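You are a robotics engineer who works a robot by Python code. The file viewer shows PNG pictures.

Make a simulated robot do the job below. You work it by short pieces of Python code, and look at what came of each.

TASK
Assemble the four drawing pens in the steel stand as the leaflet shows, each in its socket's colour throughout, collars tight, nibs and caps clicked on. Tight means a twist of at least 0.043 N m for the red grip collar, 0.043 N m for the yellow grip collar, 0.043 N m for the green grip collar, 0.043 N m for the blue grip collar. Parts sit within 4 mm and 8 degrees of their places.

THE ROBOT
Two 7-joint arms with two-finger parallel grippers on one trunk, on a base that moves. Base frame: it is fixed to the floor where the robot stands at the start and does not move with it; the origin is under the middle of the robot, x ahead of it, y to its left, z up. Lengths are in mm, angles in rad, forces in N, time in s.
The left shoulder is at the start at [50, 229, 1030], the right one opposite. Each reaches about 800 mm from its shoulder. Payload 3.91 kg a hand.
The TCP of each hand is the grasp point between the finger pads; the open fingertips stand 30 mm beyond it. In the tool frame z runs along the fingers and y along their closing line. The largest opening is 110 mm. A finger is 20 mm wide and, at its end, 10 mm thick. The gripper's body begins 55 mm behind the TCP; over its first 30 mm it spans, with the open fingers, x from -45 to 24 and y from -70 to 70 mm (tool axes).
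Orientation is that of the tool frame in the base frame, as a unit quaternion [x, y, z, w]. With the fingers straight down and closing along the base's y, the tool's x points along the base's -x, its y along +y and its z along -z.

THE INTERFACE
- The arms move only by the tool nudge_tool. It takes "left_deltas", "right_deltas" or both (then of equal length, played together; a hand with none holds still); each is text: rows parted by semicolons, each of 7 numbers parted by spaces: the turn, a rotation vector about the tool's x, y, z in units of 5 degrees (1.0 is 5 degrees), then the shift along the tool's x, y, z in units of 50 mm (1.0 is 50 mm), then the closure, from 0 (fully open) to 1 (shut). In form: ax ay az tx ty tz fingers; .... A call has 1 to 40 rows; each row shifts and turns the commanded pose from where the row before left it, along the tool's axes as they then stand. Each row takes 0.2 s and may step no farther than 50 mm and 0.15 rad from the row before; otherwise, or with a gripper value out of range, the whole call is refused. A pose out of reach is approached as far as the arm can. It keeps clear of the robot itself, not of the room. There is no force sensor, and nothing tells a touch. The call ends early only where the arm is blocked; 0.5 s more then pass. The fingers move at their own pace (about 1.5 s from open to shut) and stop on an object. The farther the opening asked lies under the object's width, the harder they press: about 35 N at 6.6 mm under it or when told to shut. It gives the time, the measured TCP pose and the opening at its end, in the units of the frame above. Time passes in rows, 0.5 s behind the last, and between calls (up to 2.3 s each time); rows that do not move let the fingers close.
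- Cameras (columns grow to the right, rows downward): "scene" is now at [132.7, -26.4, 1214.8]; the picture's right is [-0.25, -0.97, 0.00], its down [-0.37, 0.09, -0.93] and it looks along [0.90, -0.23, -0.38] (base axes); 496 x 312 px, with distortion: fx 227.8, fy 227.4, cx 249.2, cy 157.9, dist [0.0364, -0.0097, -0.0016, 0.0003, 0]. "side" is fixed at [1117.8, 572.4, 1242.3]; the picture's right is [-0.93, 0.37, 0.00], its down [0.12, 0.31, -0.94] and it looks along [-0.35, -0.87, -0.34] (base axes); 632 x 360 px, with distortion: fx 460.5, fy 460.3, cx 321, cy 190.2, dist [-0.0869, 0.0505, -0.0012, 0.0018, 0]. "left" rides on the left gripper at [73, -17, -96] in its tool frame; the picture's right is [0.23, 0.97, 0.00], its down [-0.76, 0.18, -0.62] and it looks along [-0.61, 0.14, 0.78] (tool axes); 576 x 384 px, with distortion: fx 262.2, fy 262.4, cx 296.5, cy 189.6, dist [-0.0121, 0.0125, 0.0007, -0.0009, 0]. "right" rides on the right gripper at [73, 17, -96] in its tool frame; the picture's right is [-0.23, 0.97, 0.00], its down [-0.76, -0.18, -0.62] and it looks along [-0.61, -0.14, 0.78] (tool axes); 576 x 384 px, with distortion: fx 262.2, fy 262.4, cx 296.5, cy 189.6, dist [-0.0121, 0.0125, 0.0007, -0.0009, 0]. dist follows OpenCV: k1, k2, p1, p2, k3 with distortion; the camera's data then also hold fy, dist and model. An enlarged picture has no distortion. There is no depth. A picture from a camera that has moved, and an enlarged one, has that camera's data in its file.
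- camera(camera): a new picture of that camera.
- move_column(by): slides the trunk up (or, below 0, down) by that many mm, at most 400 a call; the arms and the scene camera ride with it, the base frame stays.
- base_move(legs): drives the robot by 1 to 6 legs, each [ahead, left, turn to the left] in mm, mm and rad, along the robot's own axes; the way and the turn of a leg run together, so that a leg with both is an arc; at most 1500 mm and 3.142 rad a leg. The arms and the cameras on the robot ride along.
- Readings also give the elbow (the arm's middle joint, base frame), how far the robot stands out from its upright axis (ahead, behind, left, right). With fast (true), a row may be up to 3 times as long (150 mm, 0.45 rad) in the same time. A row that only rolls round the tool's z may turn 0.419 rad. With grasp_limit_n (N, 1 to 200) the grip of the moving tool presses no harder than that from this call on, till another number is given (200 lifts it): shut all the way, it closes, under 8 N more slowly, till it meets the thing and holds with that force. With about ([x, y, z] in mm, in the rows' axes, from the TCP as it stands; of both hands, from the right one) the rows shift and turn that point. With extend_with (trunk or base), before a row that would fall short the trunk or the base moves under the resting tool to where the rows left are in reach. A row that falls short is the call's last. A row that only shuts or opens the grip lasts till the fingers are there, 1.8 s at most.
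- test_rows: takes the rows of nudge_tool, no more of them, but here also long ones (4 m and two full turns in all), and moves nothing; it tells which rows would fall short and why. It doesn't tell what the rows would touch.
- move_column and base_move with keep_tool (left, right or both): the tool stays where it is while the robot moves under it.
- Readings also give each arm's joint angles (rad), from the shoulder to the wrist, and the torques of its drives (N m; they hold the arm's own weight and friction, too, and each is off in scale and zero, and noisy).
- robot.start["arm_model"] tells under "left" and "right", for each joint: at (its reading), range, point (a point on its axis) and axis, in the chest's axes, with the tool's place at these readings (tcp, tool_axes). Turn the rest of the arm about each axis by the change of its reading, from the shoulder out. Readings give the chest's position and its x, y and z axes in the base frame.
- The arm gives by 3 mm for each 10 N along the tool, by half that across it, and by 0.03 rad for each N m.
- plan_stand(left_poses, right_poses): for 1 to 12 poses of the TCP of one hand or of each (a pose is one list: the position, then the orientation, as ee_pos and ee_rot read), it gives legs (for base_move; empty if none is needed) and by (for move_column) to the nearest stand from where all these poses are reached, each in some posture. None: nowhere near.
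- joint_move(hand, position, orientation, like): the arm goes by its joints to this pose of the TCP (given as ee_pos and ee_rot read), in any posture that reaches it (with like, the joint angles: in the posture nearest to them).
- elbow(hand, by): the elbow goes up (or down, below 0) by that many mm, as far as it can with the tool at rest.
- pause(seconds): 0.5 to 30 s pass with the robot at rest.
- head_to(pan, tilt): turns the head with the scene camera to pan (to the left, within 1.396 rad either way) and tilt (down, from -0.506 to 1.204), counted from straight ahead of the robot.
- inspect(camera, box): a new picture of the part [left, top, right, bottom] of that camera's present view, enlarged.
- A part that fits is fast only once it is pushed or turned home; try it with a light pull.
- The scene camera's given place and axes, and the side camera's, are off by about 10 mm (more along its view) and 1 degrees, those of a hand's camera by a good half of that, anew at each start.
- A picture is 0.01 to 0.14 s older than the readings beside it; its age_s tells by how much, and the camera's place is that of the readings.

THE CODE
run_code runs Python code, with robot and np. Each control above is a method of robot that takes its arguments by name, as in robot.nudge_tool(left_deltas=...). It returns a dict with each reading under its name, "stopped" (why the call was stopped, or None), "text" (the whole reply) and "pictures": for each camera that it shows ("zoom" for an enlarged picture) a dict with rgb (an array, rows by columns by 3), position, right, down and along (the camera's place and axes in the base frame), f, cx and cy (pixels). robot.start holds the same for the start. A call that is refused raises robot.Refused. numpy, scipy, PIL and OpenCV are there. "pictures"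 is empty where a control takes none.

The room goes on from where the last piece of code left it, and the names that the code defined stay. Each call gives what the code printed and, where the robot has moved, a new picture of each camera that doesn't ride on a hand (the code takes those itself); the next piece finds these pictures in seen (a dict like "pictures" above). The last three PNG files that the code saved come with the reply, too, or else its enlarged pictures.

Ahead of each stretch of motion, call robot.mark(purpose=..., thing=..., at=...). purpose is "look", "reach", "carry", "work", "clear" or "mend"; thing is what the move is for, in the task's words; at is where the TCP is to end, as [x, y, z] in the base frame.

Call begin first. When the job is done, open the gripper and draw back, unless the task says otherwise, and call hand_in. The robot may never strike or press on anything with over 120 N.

Request:
begin()

```text
The code runs in /workdir/runs/start0.
clock: 0.0
left_ee_pos: [480.1, 23.6, 1035.0]
left_ee_rot: [-0.001, 1.0, 0.0, 0.0]
left_opening: 110.1
left_joint angles: [1.901, 0.208, -1.422, 1.272, -1.316, 1.864, -2.014]
left_joint torques: [16.17, 1.52, 5.27, -0.24, 0.06, -0.15, -0.16]
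left_elbow: [341.7, 274.4, 1132.0]
right_ee_pos: [355.3, -326.7, 1061.1]
right_ee_rot: [0.0, 1.0, 0.001, 0.0]
right_opening: 110.0
right_joint angles: [-0.173, 2.18, 0.562, 1.89, -0.892, 1.665, -2.56]
right_joint torques: [6.49, 7.93, 3.89, -3.53, 0.07, -0.2, 0.01]
right_elbow: [98.8, -476.1, 1210.3]
trunk travel left (down, up): [-250.0, 253.0]
robot x, y, heading: [-1.0, 2.7, 0.005]
stands out: [526.0, 295.0, 339.0, 551.0]
chest position: [-0.5, 0.4, 1029.8]
chest axes: [[1.0, 0.0, 0.0], [0.0, 1.0, 0.0], [0.0, 0.0, 1.0]]
head pan, tilt: [-0.251, 0.387]
at 0 s; pictures: scene, side
```

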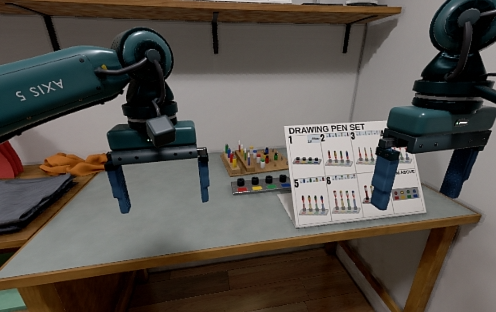

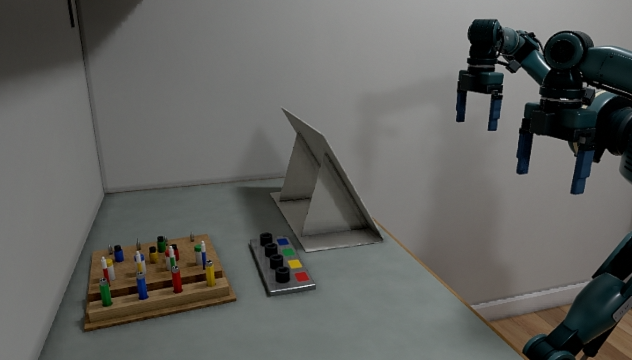

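```python
from PIL import Image
import json
print(robot.start.keys())
print(robot.start['arm_model'])
def save(p,name,scale=1):
    im=Image.fromarray(np.asarray(p['rgb']).astype(np.uint8))
    if scale!=1: im=im.resize((int(im.width*scale),int(im.height*scale)),Image.LANCZOS)
    im.save(name)
r=robot.inspect(camera='scene',box=[275,115,435,235]); z1=r['pictures']['zoom']; save(z1,'a.png')
print({k:v for k,v in z1.items() if k!='rgb'}, z1['rgb'].shape)
r=robot.inspect(camera='side',box=[70,215,250,340]); z2=r['pictures']['zoom']; save(z2,'b.png')
r=robot.inspect(camera='scene',box=[215,135,305,200]); z3=r['pictures']['zoom']; save(z3,'c.png')
print(r['text'])
```

```text
dict_keys(['stopped', 'text', 'clock', 'left_ee_pos', 'left_ee_rot', 'left_opening', 'left_joint angles', 'left_joint torques', 'left_elbow', 'right_ee_pos', 'right_ee_rot', 'right_opening', 'right_joint angles', 'right_joint torques', 'right_elbow', 'trunk travel left (down, up)', 'robot x, y, heading', 'stands out', 'chest position', 'chest axes', 'head pan, tilt', 'pictures', 'arm_model'])
{'left': {'at': [1.89997, 0.20804, -1.42244, 1.27235, -1.31563, 1.86454, -2.01359], 'range': [[-1.15192, 2.96706], [-0.40143, 2.56563], [-2.56563, 2.56563], [0.03491, 2.51327], [-2.86234, 2.86234], [-2.00713, 2.00713], [-3.00197, 3.00197]], 'point': [[50.0, 164.6, 0.0], [50.0, 229.0, 0.0], [136.1, 248.2, 29.4], [339.9, 273.7, 102.2], [396.3, 200.4, 134.8], [480.2, 24.1, 193.9], [480.2, 24.0, 138.9]], 'axis': [[0.0, -1.0, 0.0], [-0.3233, 0.0, 0.9463], [-0.9259, -0.2065, -0.3163], [0.3486, -0.1446, -0.926], [-0.4113, 0.8642, -0.2898], [0.9029, 0.4298, 0.0003], [-0.0004, 0.0001, 1.0]], 'slides': [False, False, False, False, False, False, False], 'tcp': [480.2, 24.0, 3.9], 'tool_axes': [[-1.0, -0.0015, -0.0004], [-0.0015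, 1.0, -0.0001], [0.0004, -0.0001, -1.0]]}, 'right': {'at': [-0.17209, 2.18009, 0.56182, 1.88984, -0.89186, 1.6647, -2.56057], 'range': [[-1.15192, 2.96706], [-0.40143, 2.56563], [-2.56563, 2.56563], [0.03491, 2.51327], [-2.86234, 2.86234], [-2.00713, 2.00713], [-3.00197, 3.00197]], 'point': [[50.0, -164.6, 0.0], [50.0, -229.0, 0.0], [59.1, -305.3, 52.4], [98.6, -477.1, 180.5], [186.0, -438.3, 202.0], [355.7, -326.8, 221.2], [355.7, -326.7, 166.2]], 'axis': [[0.0, -1.0, 0.0], [-0.9852, 0.0, 0.1713], [0.098, -0.8201, 0.5638], [-0.406, 0.4843, 0.775], [0.832, 0.5467, 0.0942], [-0.5492, 0.8357, 0.0005], [0.0001, 0.0006, -1.0]], 'slides': [False, False, False, False, False, False, False], 'tcp': [355.7, -326.7, 31.2], 'tool_axes': [[-1.0, -0.0005, -0.0001], [-0.0005, 1.0, 0.0006], [0.0001, 0.0006, -1.0]]}}
{'position': array([ 132.7,  -26.4, 1214.8]), 'right': array([-0.2481, -0.9687,  0.    ]), 'down': array([-0.366 ,  0.0937, -0.9259]), 'along': array([ 0.897 , -0.2297, -0.3778]), 'f': 592.3, 'cx': -22.4, 'cy': 111.3, 'age_s': 0.048} (312, 496, 3)
4.79 times; it has an f, cx and cy of its own
at 0 s; pictures: a.png, b.png, c.png
```

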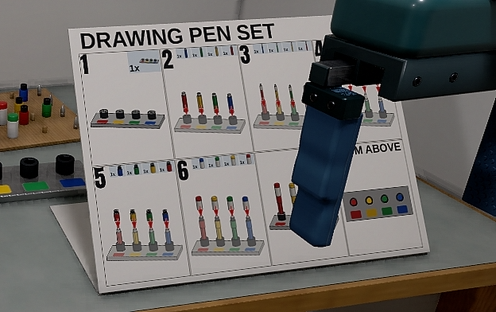

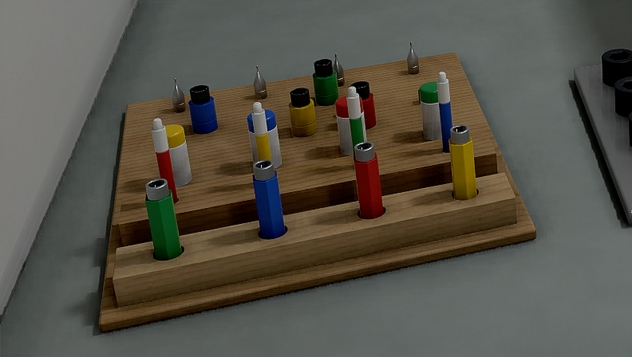

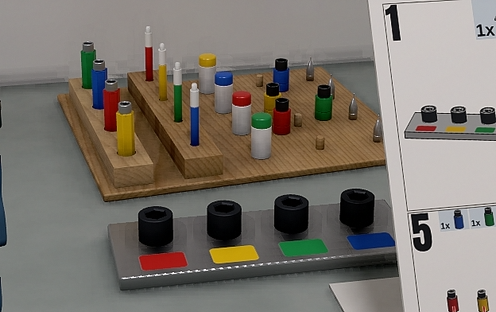

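```python
def zoom(cam,box,name,scale=2):
    r=robot.inspect(camera=cam,box=box); z=r['pictures']['zoom']; save(z,name,scale); return z
z=zoom('scene',[285,128,360,178],'a.png')
z=zoom('scene',[288,172,363,222],'b.png')
z=zoom('scene',[345,125,420,175],'c.png')
```

```text
at 0 s; pictures: a.png, b.png, c.png
```

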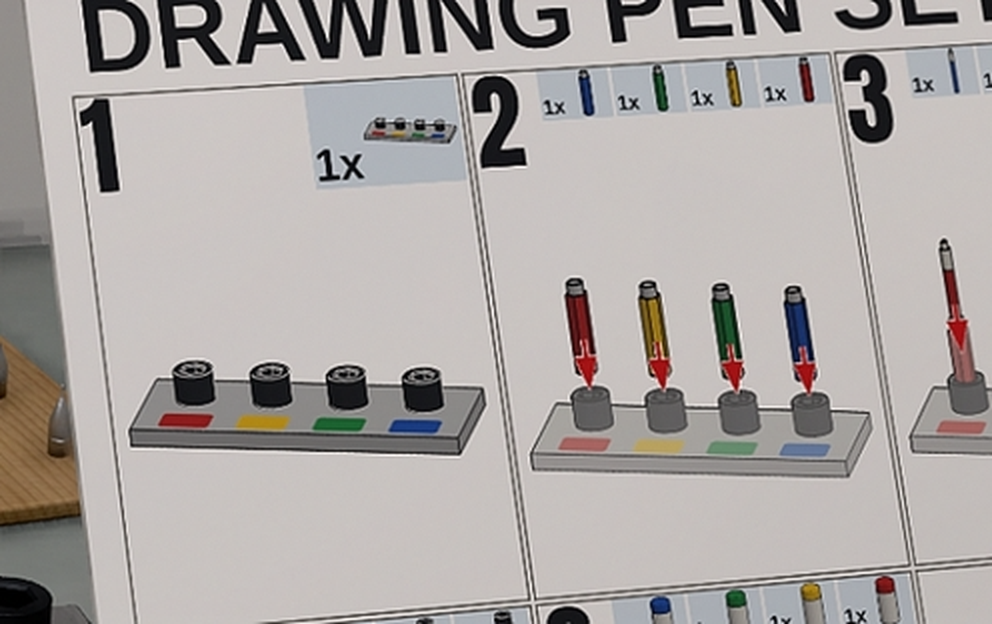

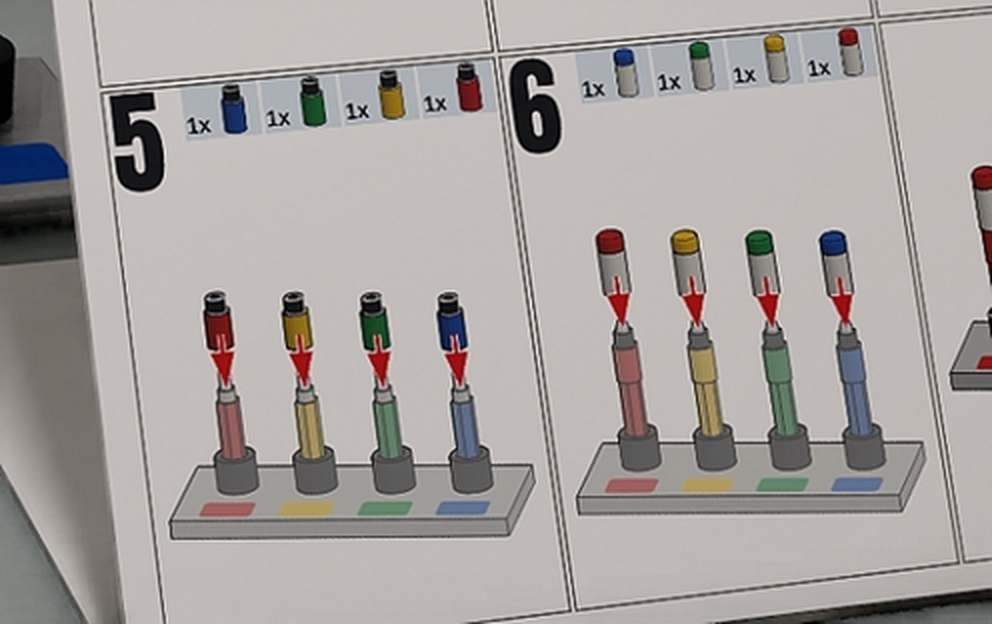

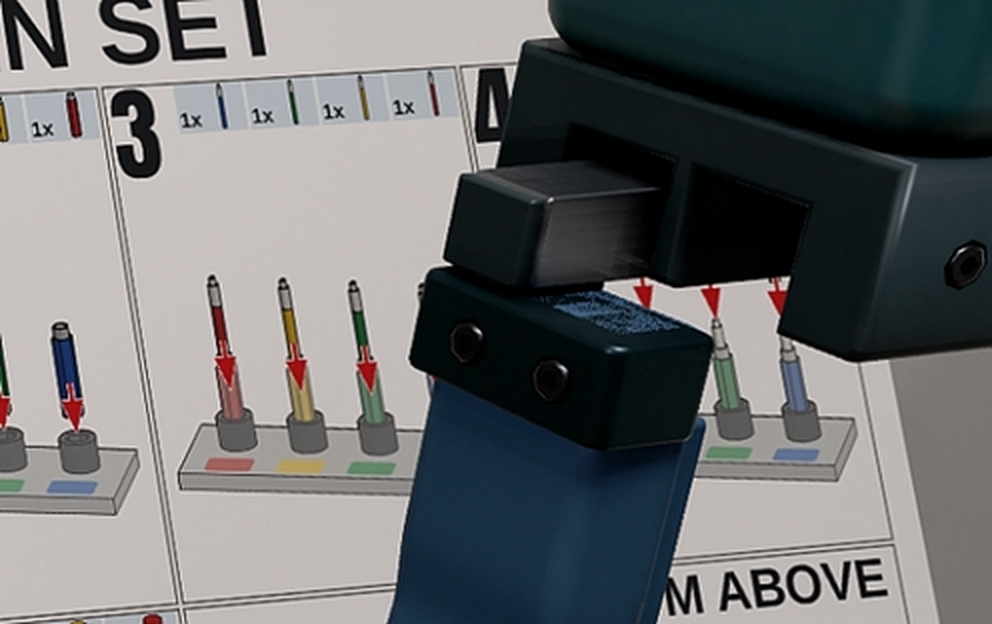

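```python
L0=robot.camera(camera='left')['pictures']['left']; save(L0,'a.png',2)
R0=robot.camera(camera='right')['pictures']['right']; save(R0,'b.png',2)
z=zoom('scene',[355,168,430,218],'c.png')
print({k:v for k,v in L0.items() if k!='rgb'})
print({k:v for k,v in R0.items() if k!='rgb'})
```

```text
{'position': array([ 408.2,    6.3, 1129.6]), 'right': array([-0.2274,  0.9738, -0.0034]), 'down': array([0.7604, 0.1797, 0.6242]), 'along': array([ 0.6084,  0.1393, -0.7814]), 'f': 262.2, 'cx': 296.5, 'cy': 189.6, 'fy': 262.4, 'dist': array([-0.0121,  0.0125,  0.0007, -0.0009,  0.    ]), 'model': 'radial', 'age_s': 0.034}
{'position': array([ 282.8, -309.5, 1158.8]), 'right': array([0.2248, 0.9744, 0.    ]), 'down': array([ 0.7624, -0.176 ,  0.6227]), 'along': array([ 0.6067, -0.1399, -0.7825]), 'f': 262.2, 'cx': 296.5, 'cy': 189.6, 'fy': 262.4, 'dist': array([-0.0121,  0.0125,  0.0007, -0.0009,  0.    ]), 'model': 'radial', 'age_s': 0.028}
at 0 s; pictures: a.png, b.png, c.png
```

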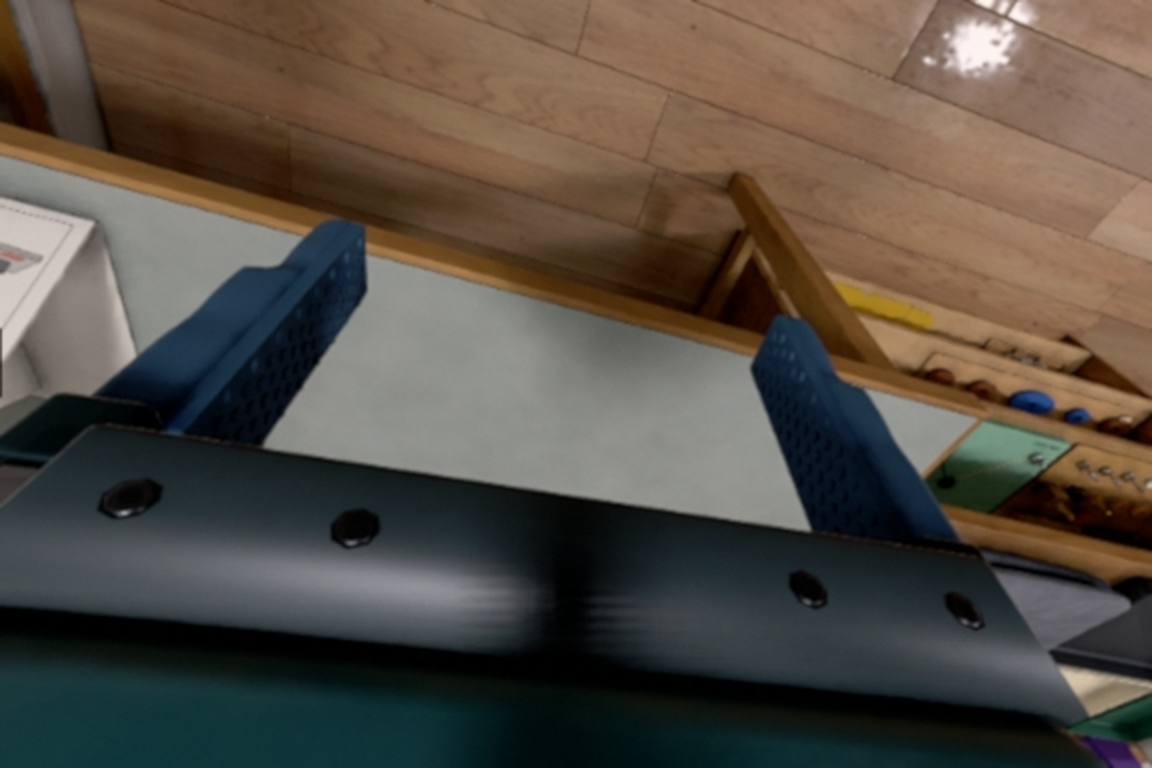

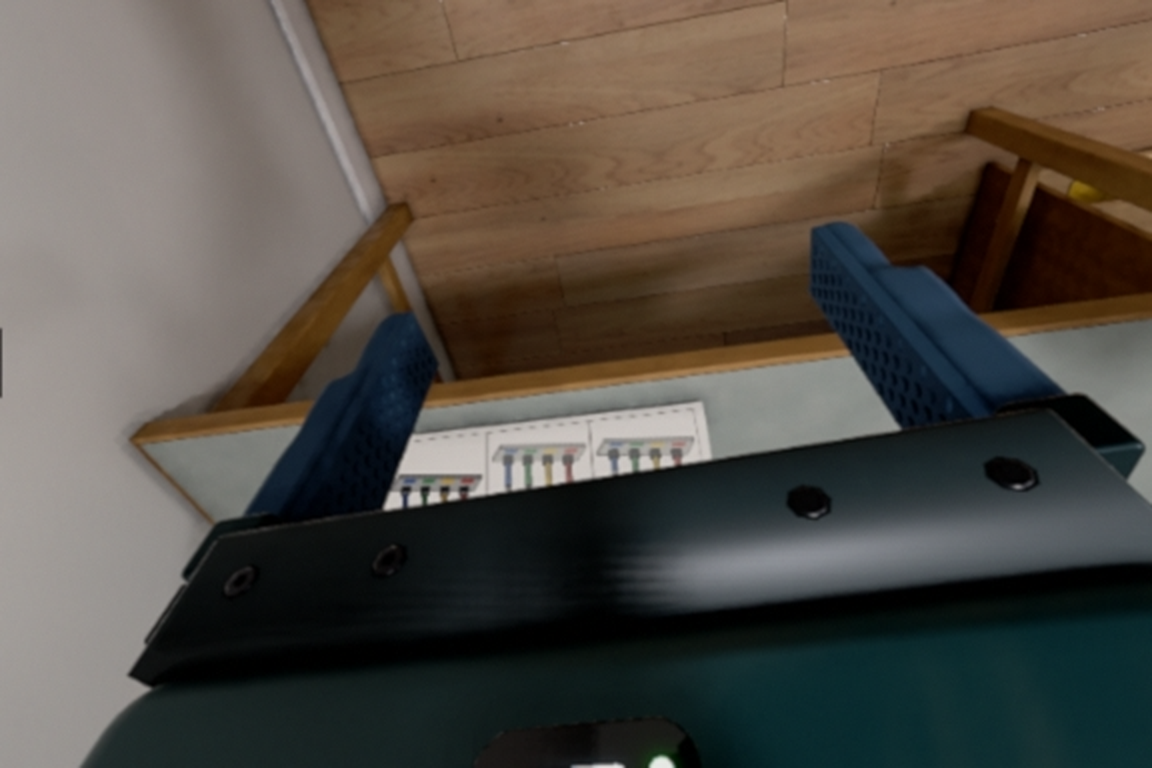

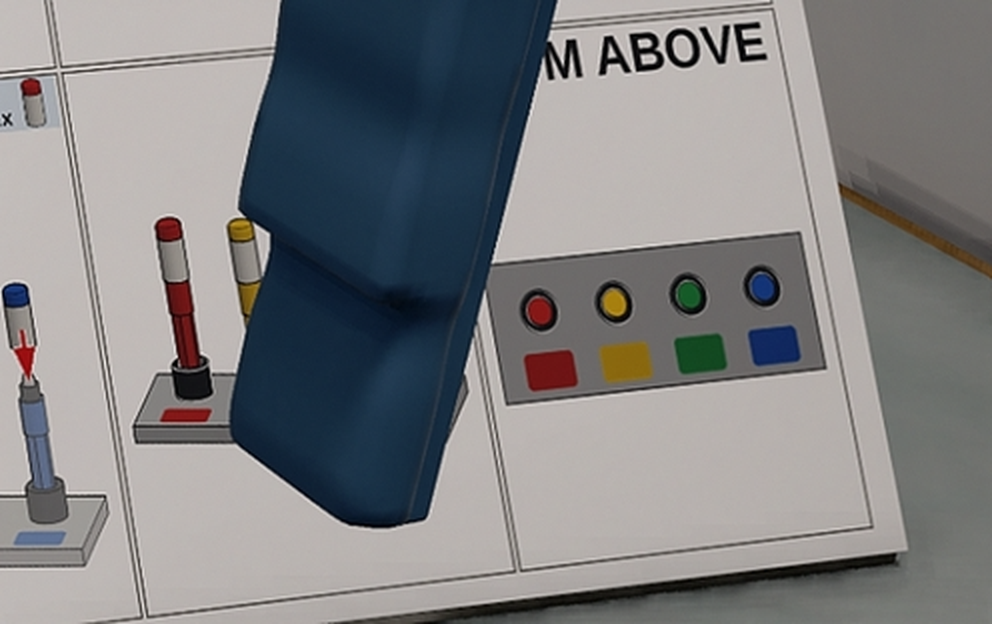

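```python
S1=zoom('side',[80,225,185,300],'a.png')
S2=zoom('side',[135,222,240,297],'b.png')
S3=zoom('side',[230,225,335,300],'c.png')
for z in (S1,S2,S3): print({k:v for k,v in z.items() if k!='rgb'}, z['rgb'].shape)
```

```text
{'position': array([1117.8,  572.4, 1242.3]), 'right': array([-0.928 ,  0.3726,  0.    ]), 'down': array([ 0.1248,  0.3109, -0.9422]), 'along': array([-0.351 , -0.8744, -0.335 ]), 'f': 2114.0, 'cx': 1200.1, 'cy': -161.9, 'age_s': 0.074} (357, 632, 3)
{'position': array([1117.8,  572.4, 1242.3]), 'right': array([-0.928 ,  0.3726,  0.    ]), 'down': array([ 0.1248,  0.3109, -0.9422]), 'along': array([-0.351 , -0.8744, -0.335 ]), 'f': 2135.8, 'cx': 944.7, 'cy': -148.4, 'age_s': 0.074} (357, 632, 3)
{'position': array([1117.8,  572.4, 1242.3]), 'right': array([-0.928 ,  0.3726,  0.    ]), 'down': array([ 0.1248,  0.3109, -0.9422]), 'along': array([-0.351 , -0.8744, -0.335 ]), 'f': 2163.0, 'cx': 498.8, 'cy': -163.9, 'age_s': 0.074} (357, 632, 3)
at 0 s; pictures: a.png, b.png, c.png
```

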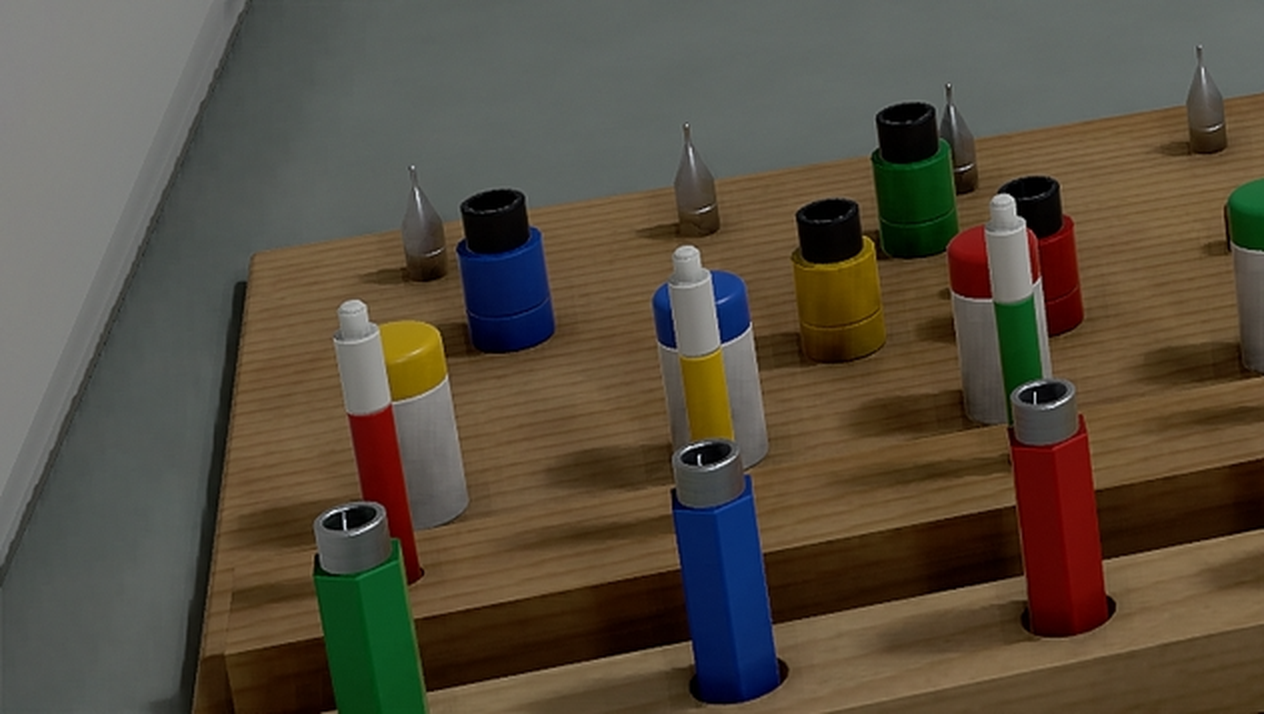

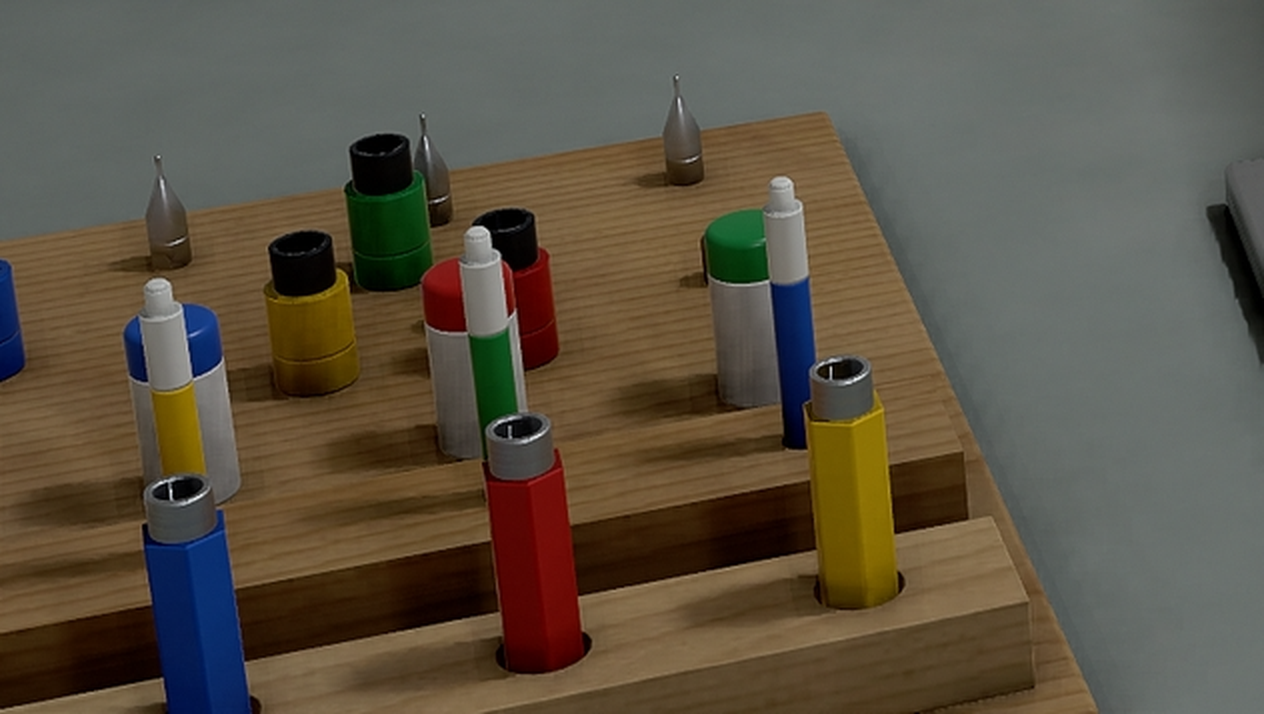

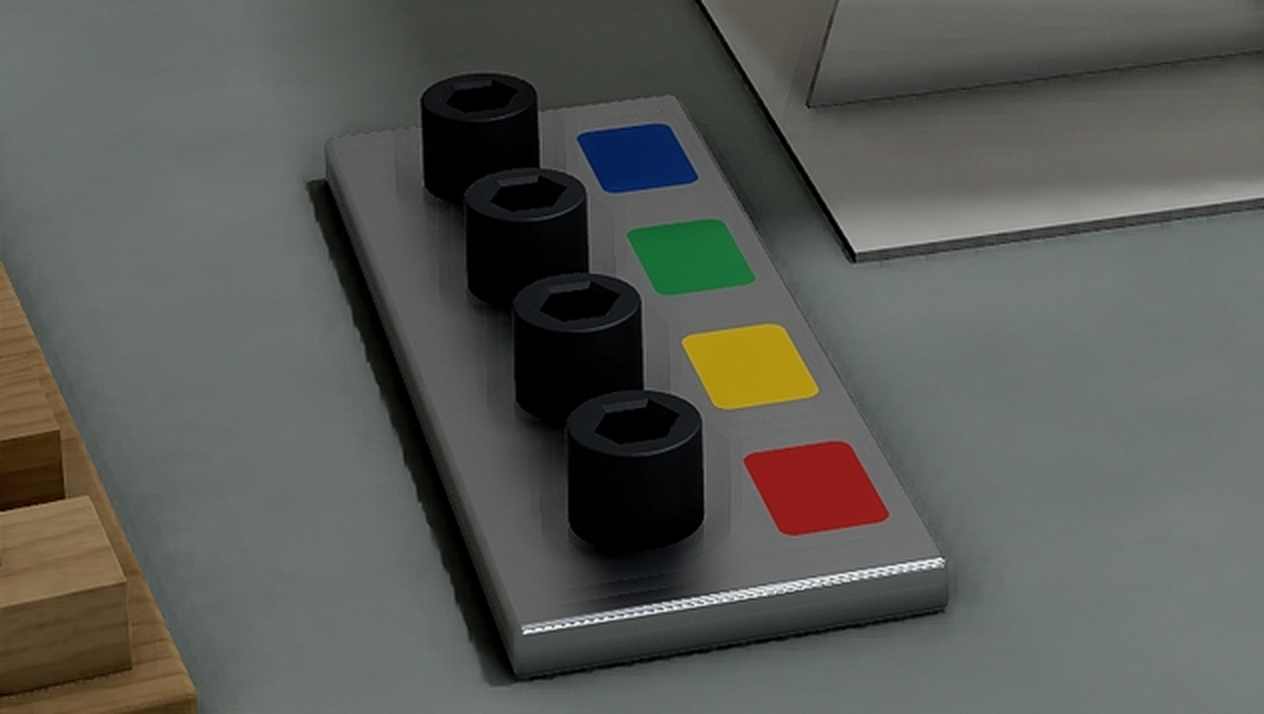

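```python
C1=zoom('scene',[217,138,299,190],'a.png')
C2=zoom('scene',[222,160,304,212],'b.png')
for z in (C1,C2): print({k:v for k,v in z.items() if k!='rgb'}, z['rgb'].shape)
S4=zoom('side',[75,255,180,335],'c.png')
```

```text
{'position': array([ 132.7,  -26.4, 1214.8]), 'right': array([-0.2481, -0.9687,  0.    ]), 'down': array([-0.366 ,  0.0937, -0.9259]), 'along': array([ 0.897 , -0.2297, -0.3778]), 'f': 1363.2, 'cx': 195.5, 'cy': 119.0, 'age_s': 0.048} (312, 496, 3)
{'position': array([ 132.7,  -26.4, 1214.8]), 'right': array([-0.2481, -0.9687,  0.    ]), 'down': array([-0.366 ,  0.0937, -0.9259]), 'along': array([ 0.897 , -0.2297, -0.3778]), 'f': 1363.2, 'cx': 165.5, 'cy': -12.5, 'age_s': 0.048} (312, 496, 3)
at 0 s; pictures: a.png, b.png, c.png
```

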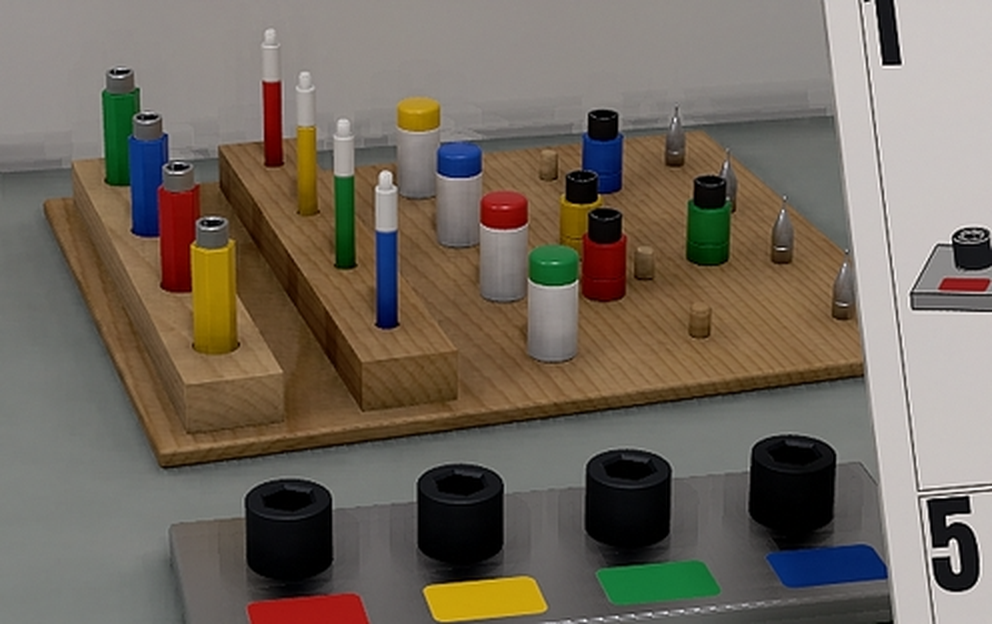

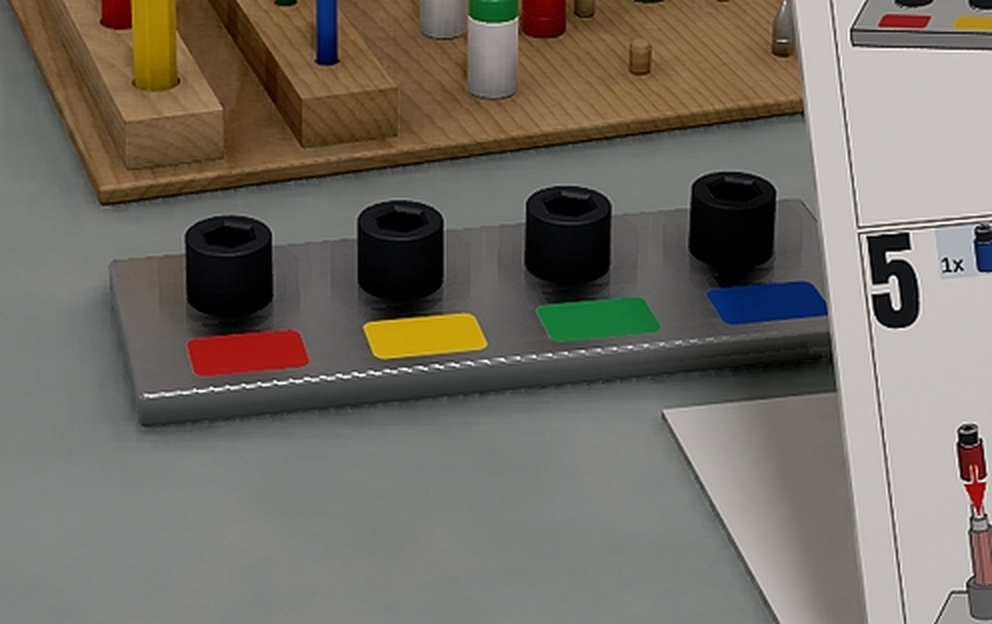

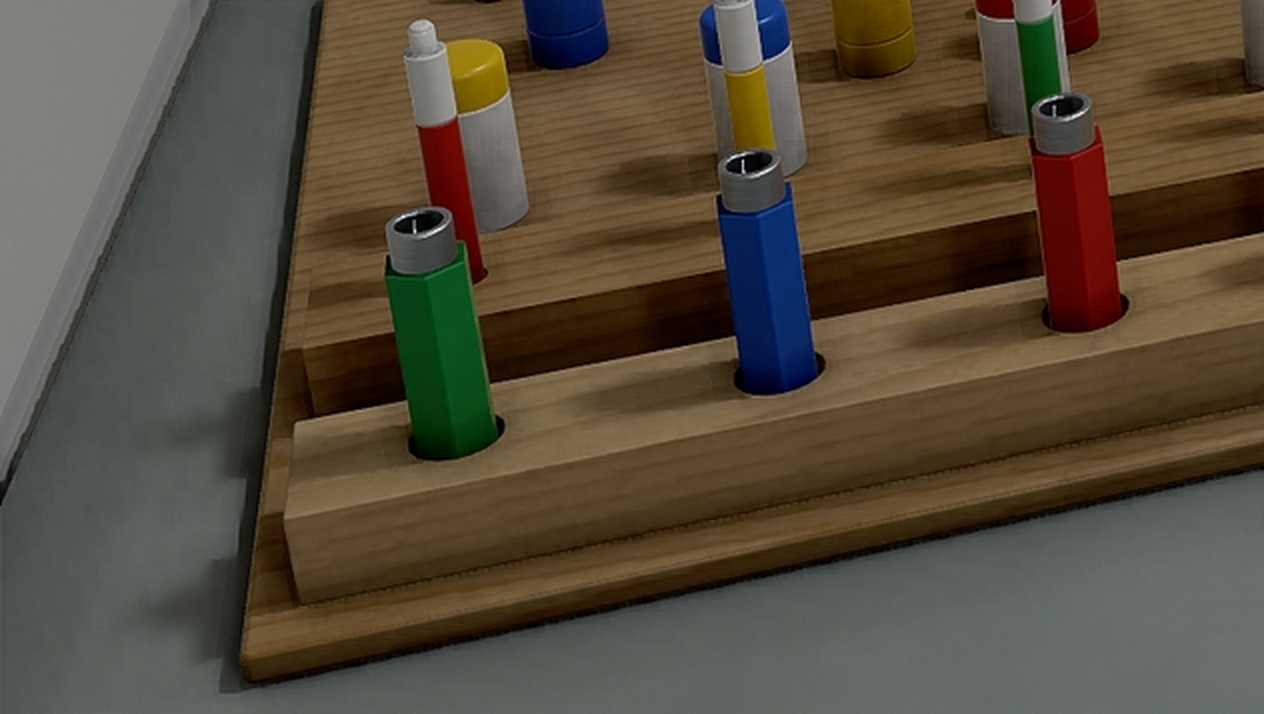

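```python
import cv2
from scipy.spatial.transform import Rotation as Rot
from scipy.optimize import least_squares
np.set_printoptions(precision=2,suppress=True,linewidth=160)
def camR(p): 
    M=np.array([p['right'],p['down'],p['along']],float); U,_,Vt=np.linalg.svd(M); return U@Vt
def ray(p,u,v,s=1):
    u=(u+.5)/s-.5; v=(v+.5)/s-.5
    if 'dist' in p and p['dist'] is not None:
        K=np.array([[p['f'],0,p['cx']],[0,p.get('fy',p['f']),p['cy']],[0,0,1]])
        x,y=cv2.undistortPoints(np.array([[[u,v]]],float),K,np.array(p['dist'],float))[0,0]
    else: x=(u-p['cx'])/p['f']; y=(v-p['cy'])/p['f']
    d=camR(p).T@np.array([x,y,1]); return np.array(p['position'],float), d/np.linalg.norm(d)
def tri(rays):
    A=np.zeros((3,3));b=np.zeros(3)
    for o,d in rays:
        P=np.eye(3)-np.outer(d,d);A+=P;b+=P@o
    X=np.linalg.solve(A,b)
    return X,[np.linalg.norm(np.cross(X-o,d)) for o,d in rays]
def atz(r,z): o,d=r; return o+d*(z-o[2])/d[2]
F0={
'bar_g':[(S1,351,518),(C1,120,73)],'bar_b':[(S1,707,455),(C1,147,117)],'bar_r':[(S1,1043,394),(C1,177,167)],'bar_y':[(S2,841,371),(C1,211,223)],
'ref_r':[(S1,352,303),(C1,269,30)],'ref_y':[(S1,686,249),(C1,304,72)],'ref_g':[(S1,1002,197),(C1,343,120)],'ref_b':[(S2,781,180),(C1,385,172)],
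'cap_y':[(S1,403,336),(C1,418,105)],'cap_b':[(S1,700,287),(C1,459,150)],'cap_r':[(S1,990,243),(C1,503,200)],'cap_g':[(S2,748,225),(C1,553,254)],
'col_b':[(S1,493,202),(C1,603,116)],'col_y':[(S1,827,211),(C1,581,176)],'col_g':[(S1,905,114),(C1,709,182)],'col_r':[(S1,1029,189),(C1,605,214)],
'nib_1':[(S1,412,167),(C1,677,104)],'nib_2':[(S1,686,124),(C1,727,147)],'nib_3':[(S1,948,85),(C1,784,195)],'nib_4':[(S1,1199,46),(C1,848,249)],
'soc_r':[(S3,634,423),(C2,228,235)],'soc_y':[(S3,577,302),(C2,400,219)],'soc_g':[(S3,526,194),(C2,568,204)],'soc_b':[(S3,479,97),(C2,732,190)],
'std_top_nl':[(S3,945,560),(C2,141,397)],'std_bot_nl':[(S3,947,608),(C2,143,424)],'std_top_fl':[(S3,518,630),(C2,110,262)],
'leaf_base':[(S3,855,252),(C2,662,410)],
'blk_top':[(S2,1030,599),(C1,184,385)],'blk_bot':[(S2,1033,687),(C1,188,430)],'blk_top2':[(S2,993,518),(C1,282,373)],'blk2_top':[(S2,962,451),(C1,361,362)],
'rack_fl':[(S4,244,660),(C1,45,200)],'rack_fr':[(S1,252,254),(C1,700,132)],
}
P0={}
for k,o in F0.items():
    X,e=tri([ray(p,u,v,2) for p,u,v in o]); P0[k]=X; print(k,X,np.round(e,1))
```

```text
bar_g [1212.36 -184.74  845.56] [1.5 1.5]
bar_b [1152.57 -185.77  845.82] [2.2 2.2]
bar_r [1092.78 -187.01  845.87] [2.6 2.6]
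bar_y [1032.76 -188.42  845.66] [3. 3.]
ref_r [1213.51 -248.88  858.28] [2.2 2.2]
ref_y [1153.69 -250.37  858.36] [2.8 2.8]
ref_g [1093.9  -252.17  858.08] [3.1 3.1]
ref_b [1033.96 -253.4   858.13] [3.6 3.6]
cap_y [1212.83 -313.99  818.75] [2.6 2.6]
cap_b [1154.94 -316.1   818.17] [2.9 2.9]
cap_r [1095.73 -317.3   817.49] [3.7 3.7]
cap_g [1035.37 -318.84  818.11] [4. 4.]
col_b [1198.44 -393.72  810.82] [3.4 3.4]
col_y [1128.34 -360.53  811.36] [3.8 3.8]
col_g [1108.78 -409.05  810.99] [4.2 4.2]
col_r [1085.02 -356.24  811.24] [4.2 4.2]
nib_1 [1217.8  -434.94  805.29] [4.2 4.2]
nib_2 [1157.79 -435.69  805.78] [4.6 4.6]
nib_3 [1098.02 -437.44  805.5 ] [5.3 5.3]
nib_4 [1038.05 -439.77  805.06] [5.5 5.5]
soc_r [ 895.99 -185.67  803.05] [3.9 3.9]
soc_y [ 891.59 -241.7   803.17] [4.5 4.5]
soc_g [ 887.15 -297.56  803.14] [5.1 5.1]
soc_b [ 882.91 -353.32  802.92] [5.5 5.5]
std_top_nl [ 842.79 -146.64  780.25] [3.5 3.5]
std_bot_nl [ 842.92 -146.56  769.89] [4.3 4.3]
std_top_fl [ 930.52 -152.91  780.43] [3.2 3.2]
leaf_base [ 806.64 -301.03  771.56] [5.5 5.5]
blk_top [1002.64 -171.64  797.24] [2.7 2.7]
blk_bot [1003.65 -172.27  777.99] [3.6 3.6]
blk_top2 [1003.44 -207.28  796.82] [3.3 3.3]
blk2_top [1004.38 -236.74  797.2 ] [3.5 3.5]
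rack_fl [1251.83 -154.97  776.01] [1.7 1.7]
rack_fr [1257.75 -462.27  776.25] [3.4 3.4]
at 0 s; pictures: none, as the robot has not moved
```

```python
SC=robot.start['pictures']['scene']; SD=robot.start['pictures']['side']
save(SC,'a.png',3); save(SD,'b.png',2.5)
print('leaf TL',tri([ray(SC,284,126),ray(SD,322,136)]))
print('leaf BL',tri([ray(SC,296,226),ray(SD,384,240)]))
for n,uv in dict(tblL=(0,279),tblR=(480,215),leafBR=(426,211),wallcorner=(355,150)).items(): print(n,atz(ray(SC,*uv),770))
for n,uv in dict(e1=(378,222),e2=(520,355),corner=(104,193),wall=(40,358)).items(): print(n,atz(ray(SD,*uv),770))
for hand in ('left','right'):
    poses=[[1215,-185,860,0,1,0,0],[1218,-435,820,0,1,0,0],[883,-353,900,0,1,0,0],[896,-185,900,0,1,0,0]]
    try:
        r=robot.plan_stand(**{hand+'_poses':poses}); print(hand,r['text'])
    except Exception as e: print(e)
```

```text
leaf TL (array([ 768.06, -297.41, 1035.02]), [np.float64(6.628781847808279), np.float64(6.6287818478084555)])
leaf BL (array([ 617.99, -286.33,  775.55]), [np.float64(8.23784198672088), np.float64(8.237841986720694)])
tblL [635.43 413.17 770.  ]
tblR [ 545.62 -879.81  770.  ]
leafBR [ 602.24 -738.41  770.  ]
wallcorner [1154.33 -899.25  770.  ]
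e1 [ 578.03 -379.59  770.  ]
e2 [621.57 158.78 770.  ]
corner [1250.73 -883.48  770.  ]
wall [1311.91 -105.38  770.  ]
left legs: None
by: None
right legs: None
by: None
at 0 s; pictures: scene, side, a.png, b.png
```

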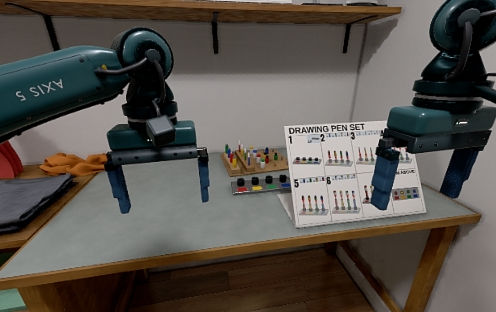

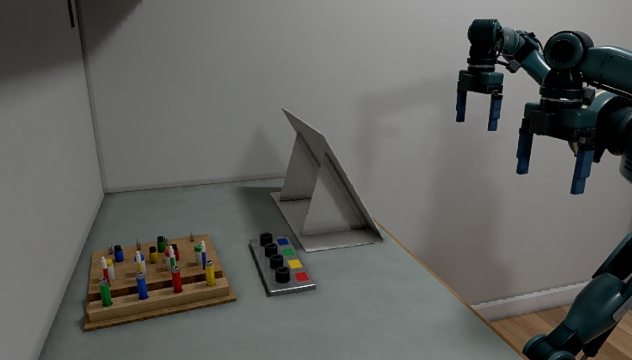

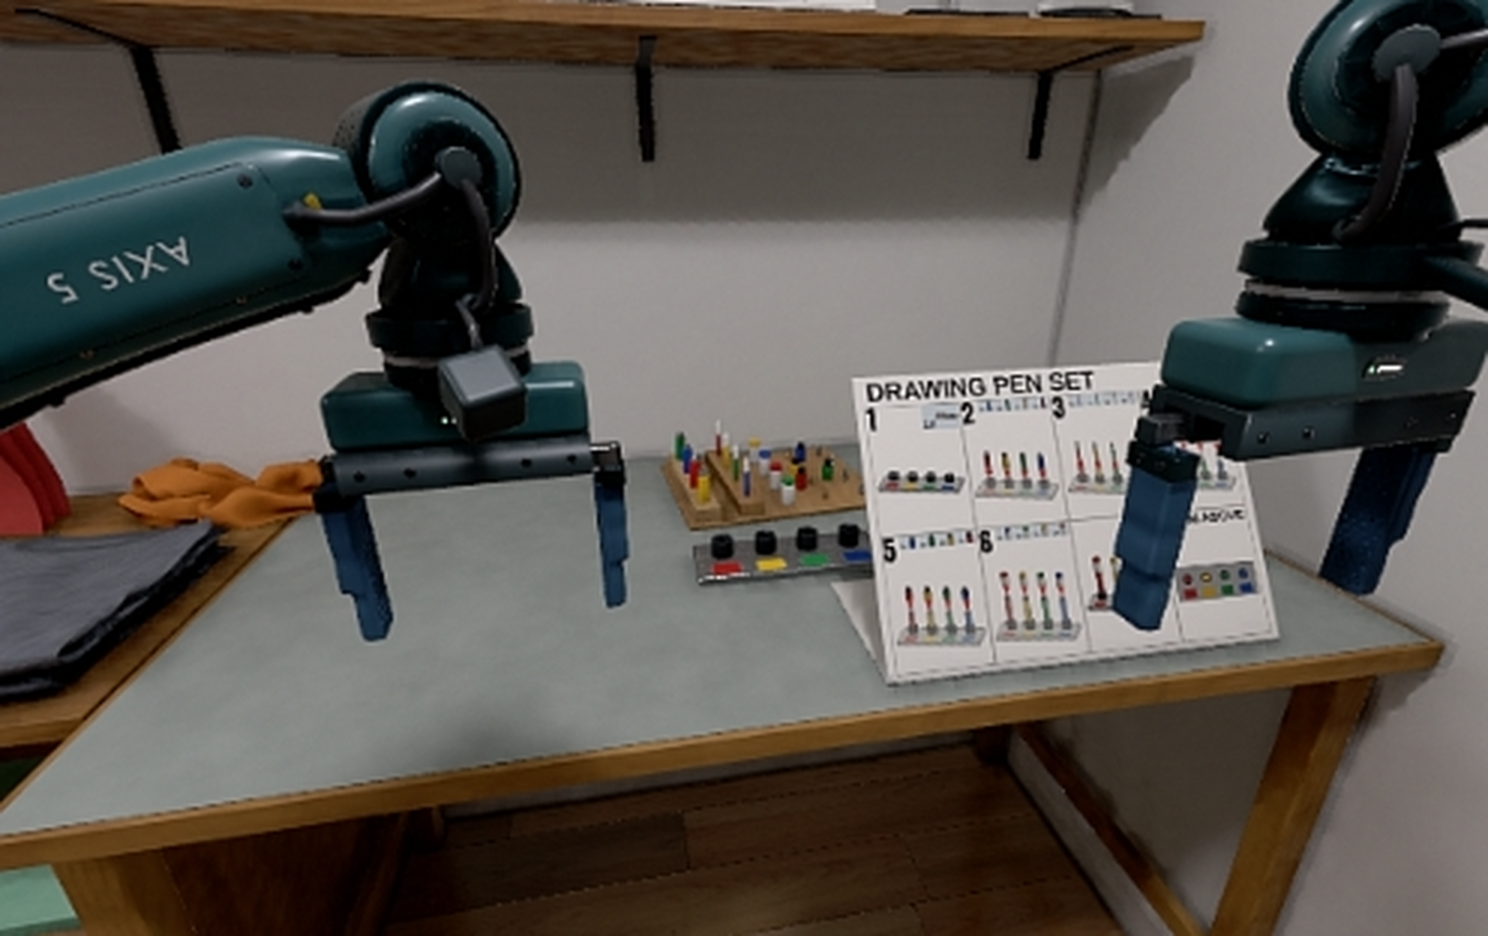

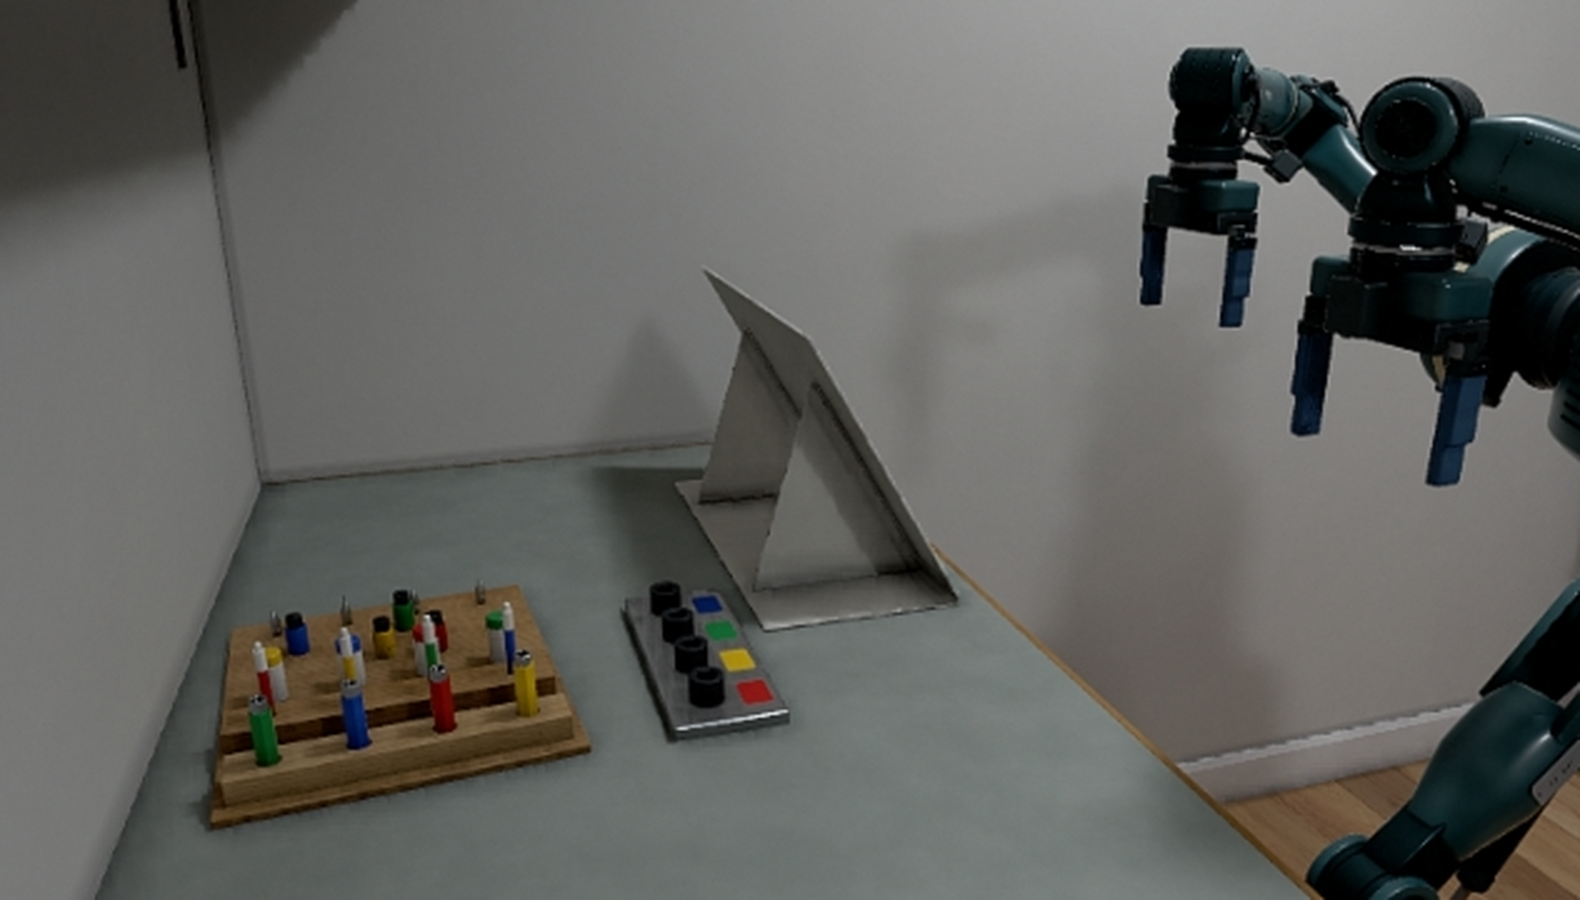

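```python
def Rtool(yaw,tilt,flip=False):
    # yaw: heading of approach; tilt: fingers lean forward along heading; flip: camera on the far/top side
    R=Rot.from_euler('z',yaw,degrees=True)*Rot.from_euler('y',-tilt,degrees=True)*Rot.from_quat([0,1,0,0])
    if flip: R=R*Rot.from_euler('z',180,degrees=True)
    return R
print(Rtool(0,30).as_matrix())
def ps(hand,L):
    r=robot.plan_stand(**{hand+'_poses':[list(map(float,p))+list(map(float,R.as_quat())) for p,R in L]}); return r['text'].replace('\n',' ')
for hand in ('left','right'):
    for p in ([1035,-190,850],[1095,-190,850],[1155,-190,850],[1215,-185,850],[1218,-435,810],[1038,-439,810],[883,-353,900]):
        print(hand,p,ps(hand,[(p,Rtool(0,0))]))
o,d=ray(SD,540,352)
for y in (0,60,120): print(o+d*(y-o[1])/d[1])
```

```text
[[-0.87  0.    0.5 ]
 [ 0.    1.    0.  ]
 [-0.5   0.   -0.87]]
left [1035, -190, 850] legs: [[375.0, -75.0, 0.0], [0.0, 0.0, -1.047]] by: 0.0
left [1095, -190, 850] legs: [[375.0, -225.0, 0.0], [0.0, 0.0, -1.047]] by: 0.0
left [1155, -190, 850] legs: [[375.0, -225.0, 0.0], [0.0, 0.0, -1.047]] by: 0.0
left [1215, -185, 850] legs: None by: None
left [1218, -435, 810] legs: None by: None
left [1038, -439, 810] legs: [[375.0, -225.0, 0.0], [0.0, 0.0, -1.571]] by: 0.0
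left [883, -353, 900] legs: [[450.0, -300.0, 0.0]] by: 0.0
right [1035, -190, 850] legs: [[375.0, 0.0, 0.0], [0.0, 0.0, 0.524]] by: 0.0
right [1095, -190, 850] legs: [[375.0, -75.0, 0.0], [0.0, 0.0, 1.047]] by: 0.0
right [1155, -190, 850] legs: [[375.0, -75.0, 0.0], [0.0, 0.0, 1.047]] by: 0.0
right [1215, -185, 850] legs: None by: None
right [1218, -435, 810] legs: None by: None
right [1038, -439, 810] legs: [[375.0, -225.0, 0.0], [0.0, 0.0, 0.524]] by: 0.0
right [883, -353, 900] legs: [[375.0, 0.0, 0.0]] by: 0.0
[371.26   0.   577.36]
[449.51  60.   647.06]
[527.77 120.   716.76]
at 0 s; pictures: scene, side
```

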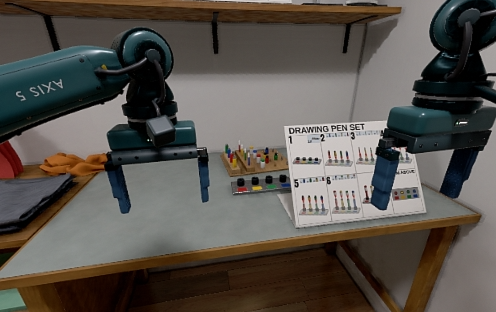

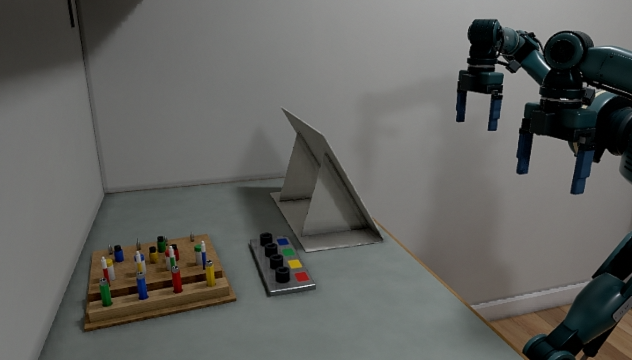

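```python
T1=zoom('side',[480,170,632,360],'a.png')
T2=zoom('side',[255,100,400,260],'b.png')
T3=zoom('scene',[0,200,496,312],'c.png')
```

```text
at 0 s; pictures: a.png, b.png, c.png
```

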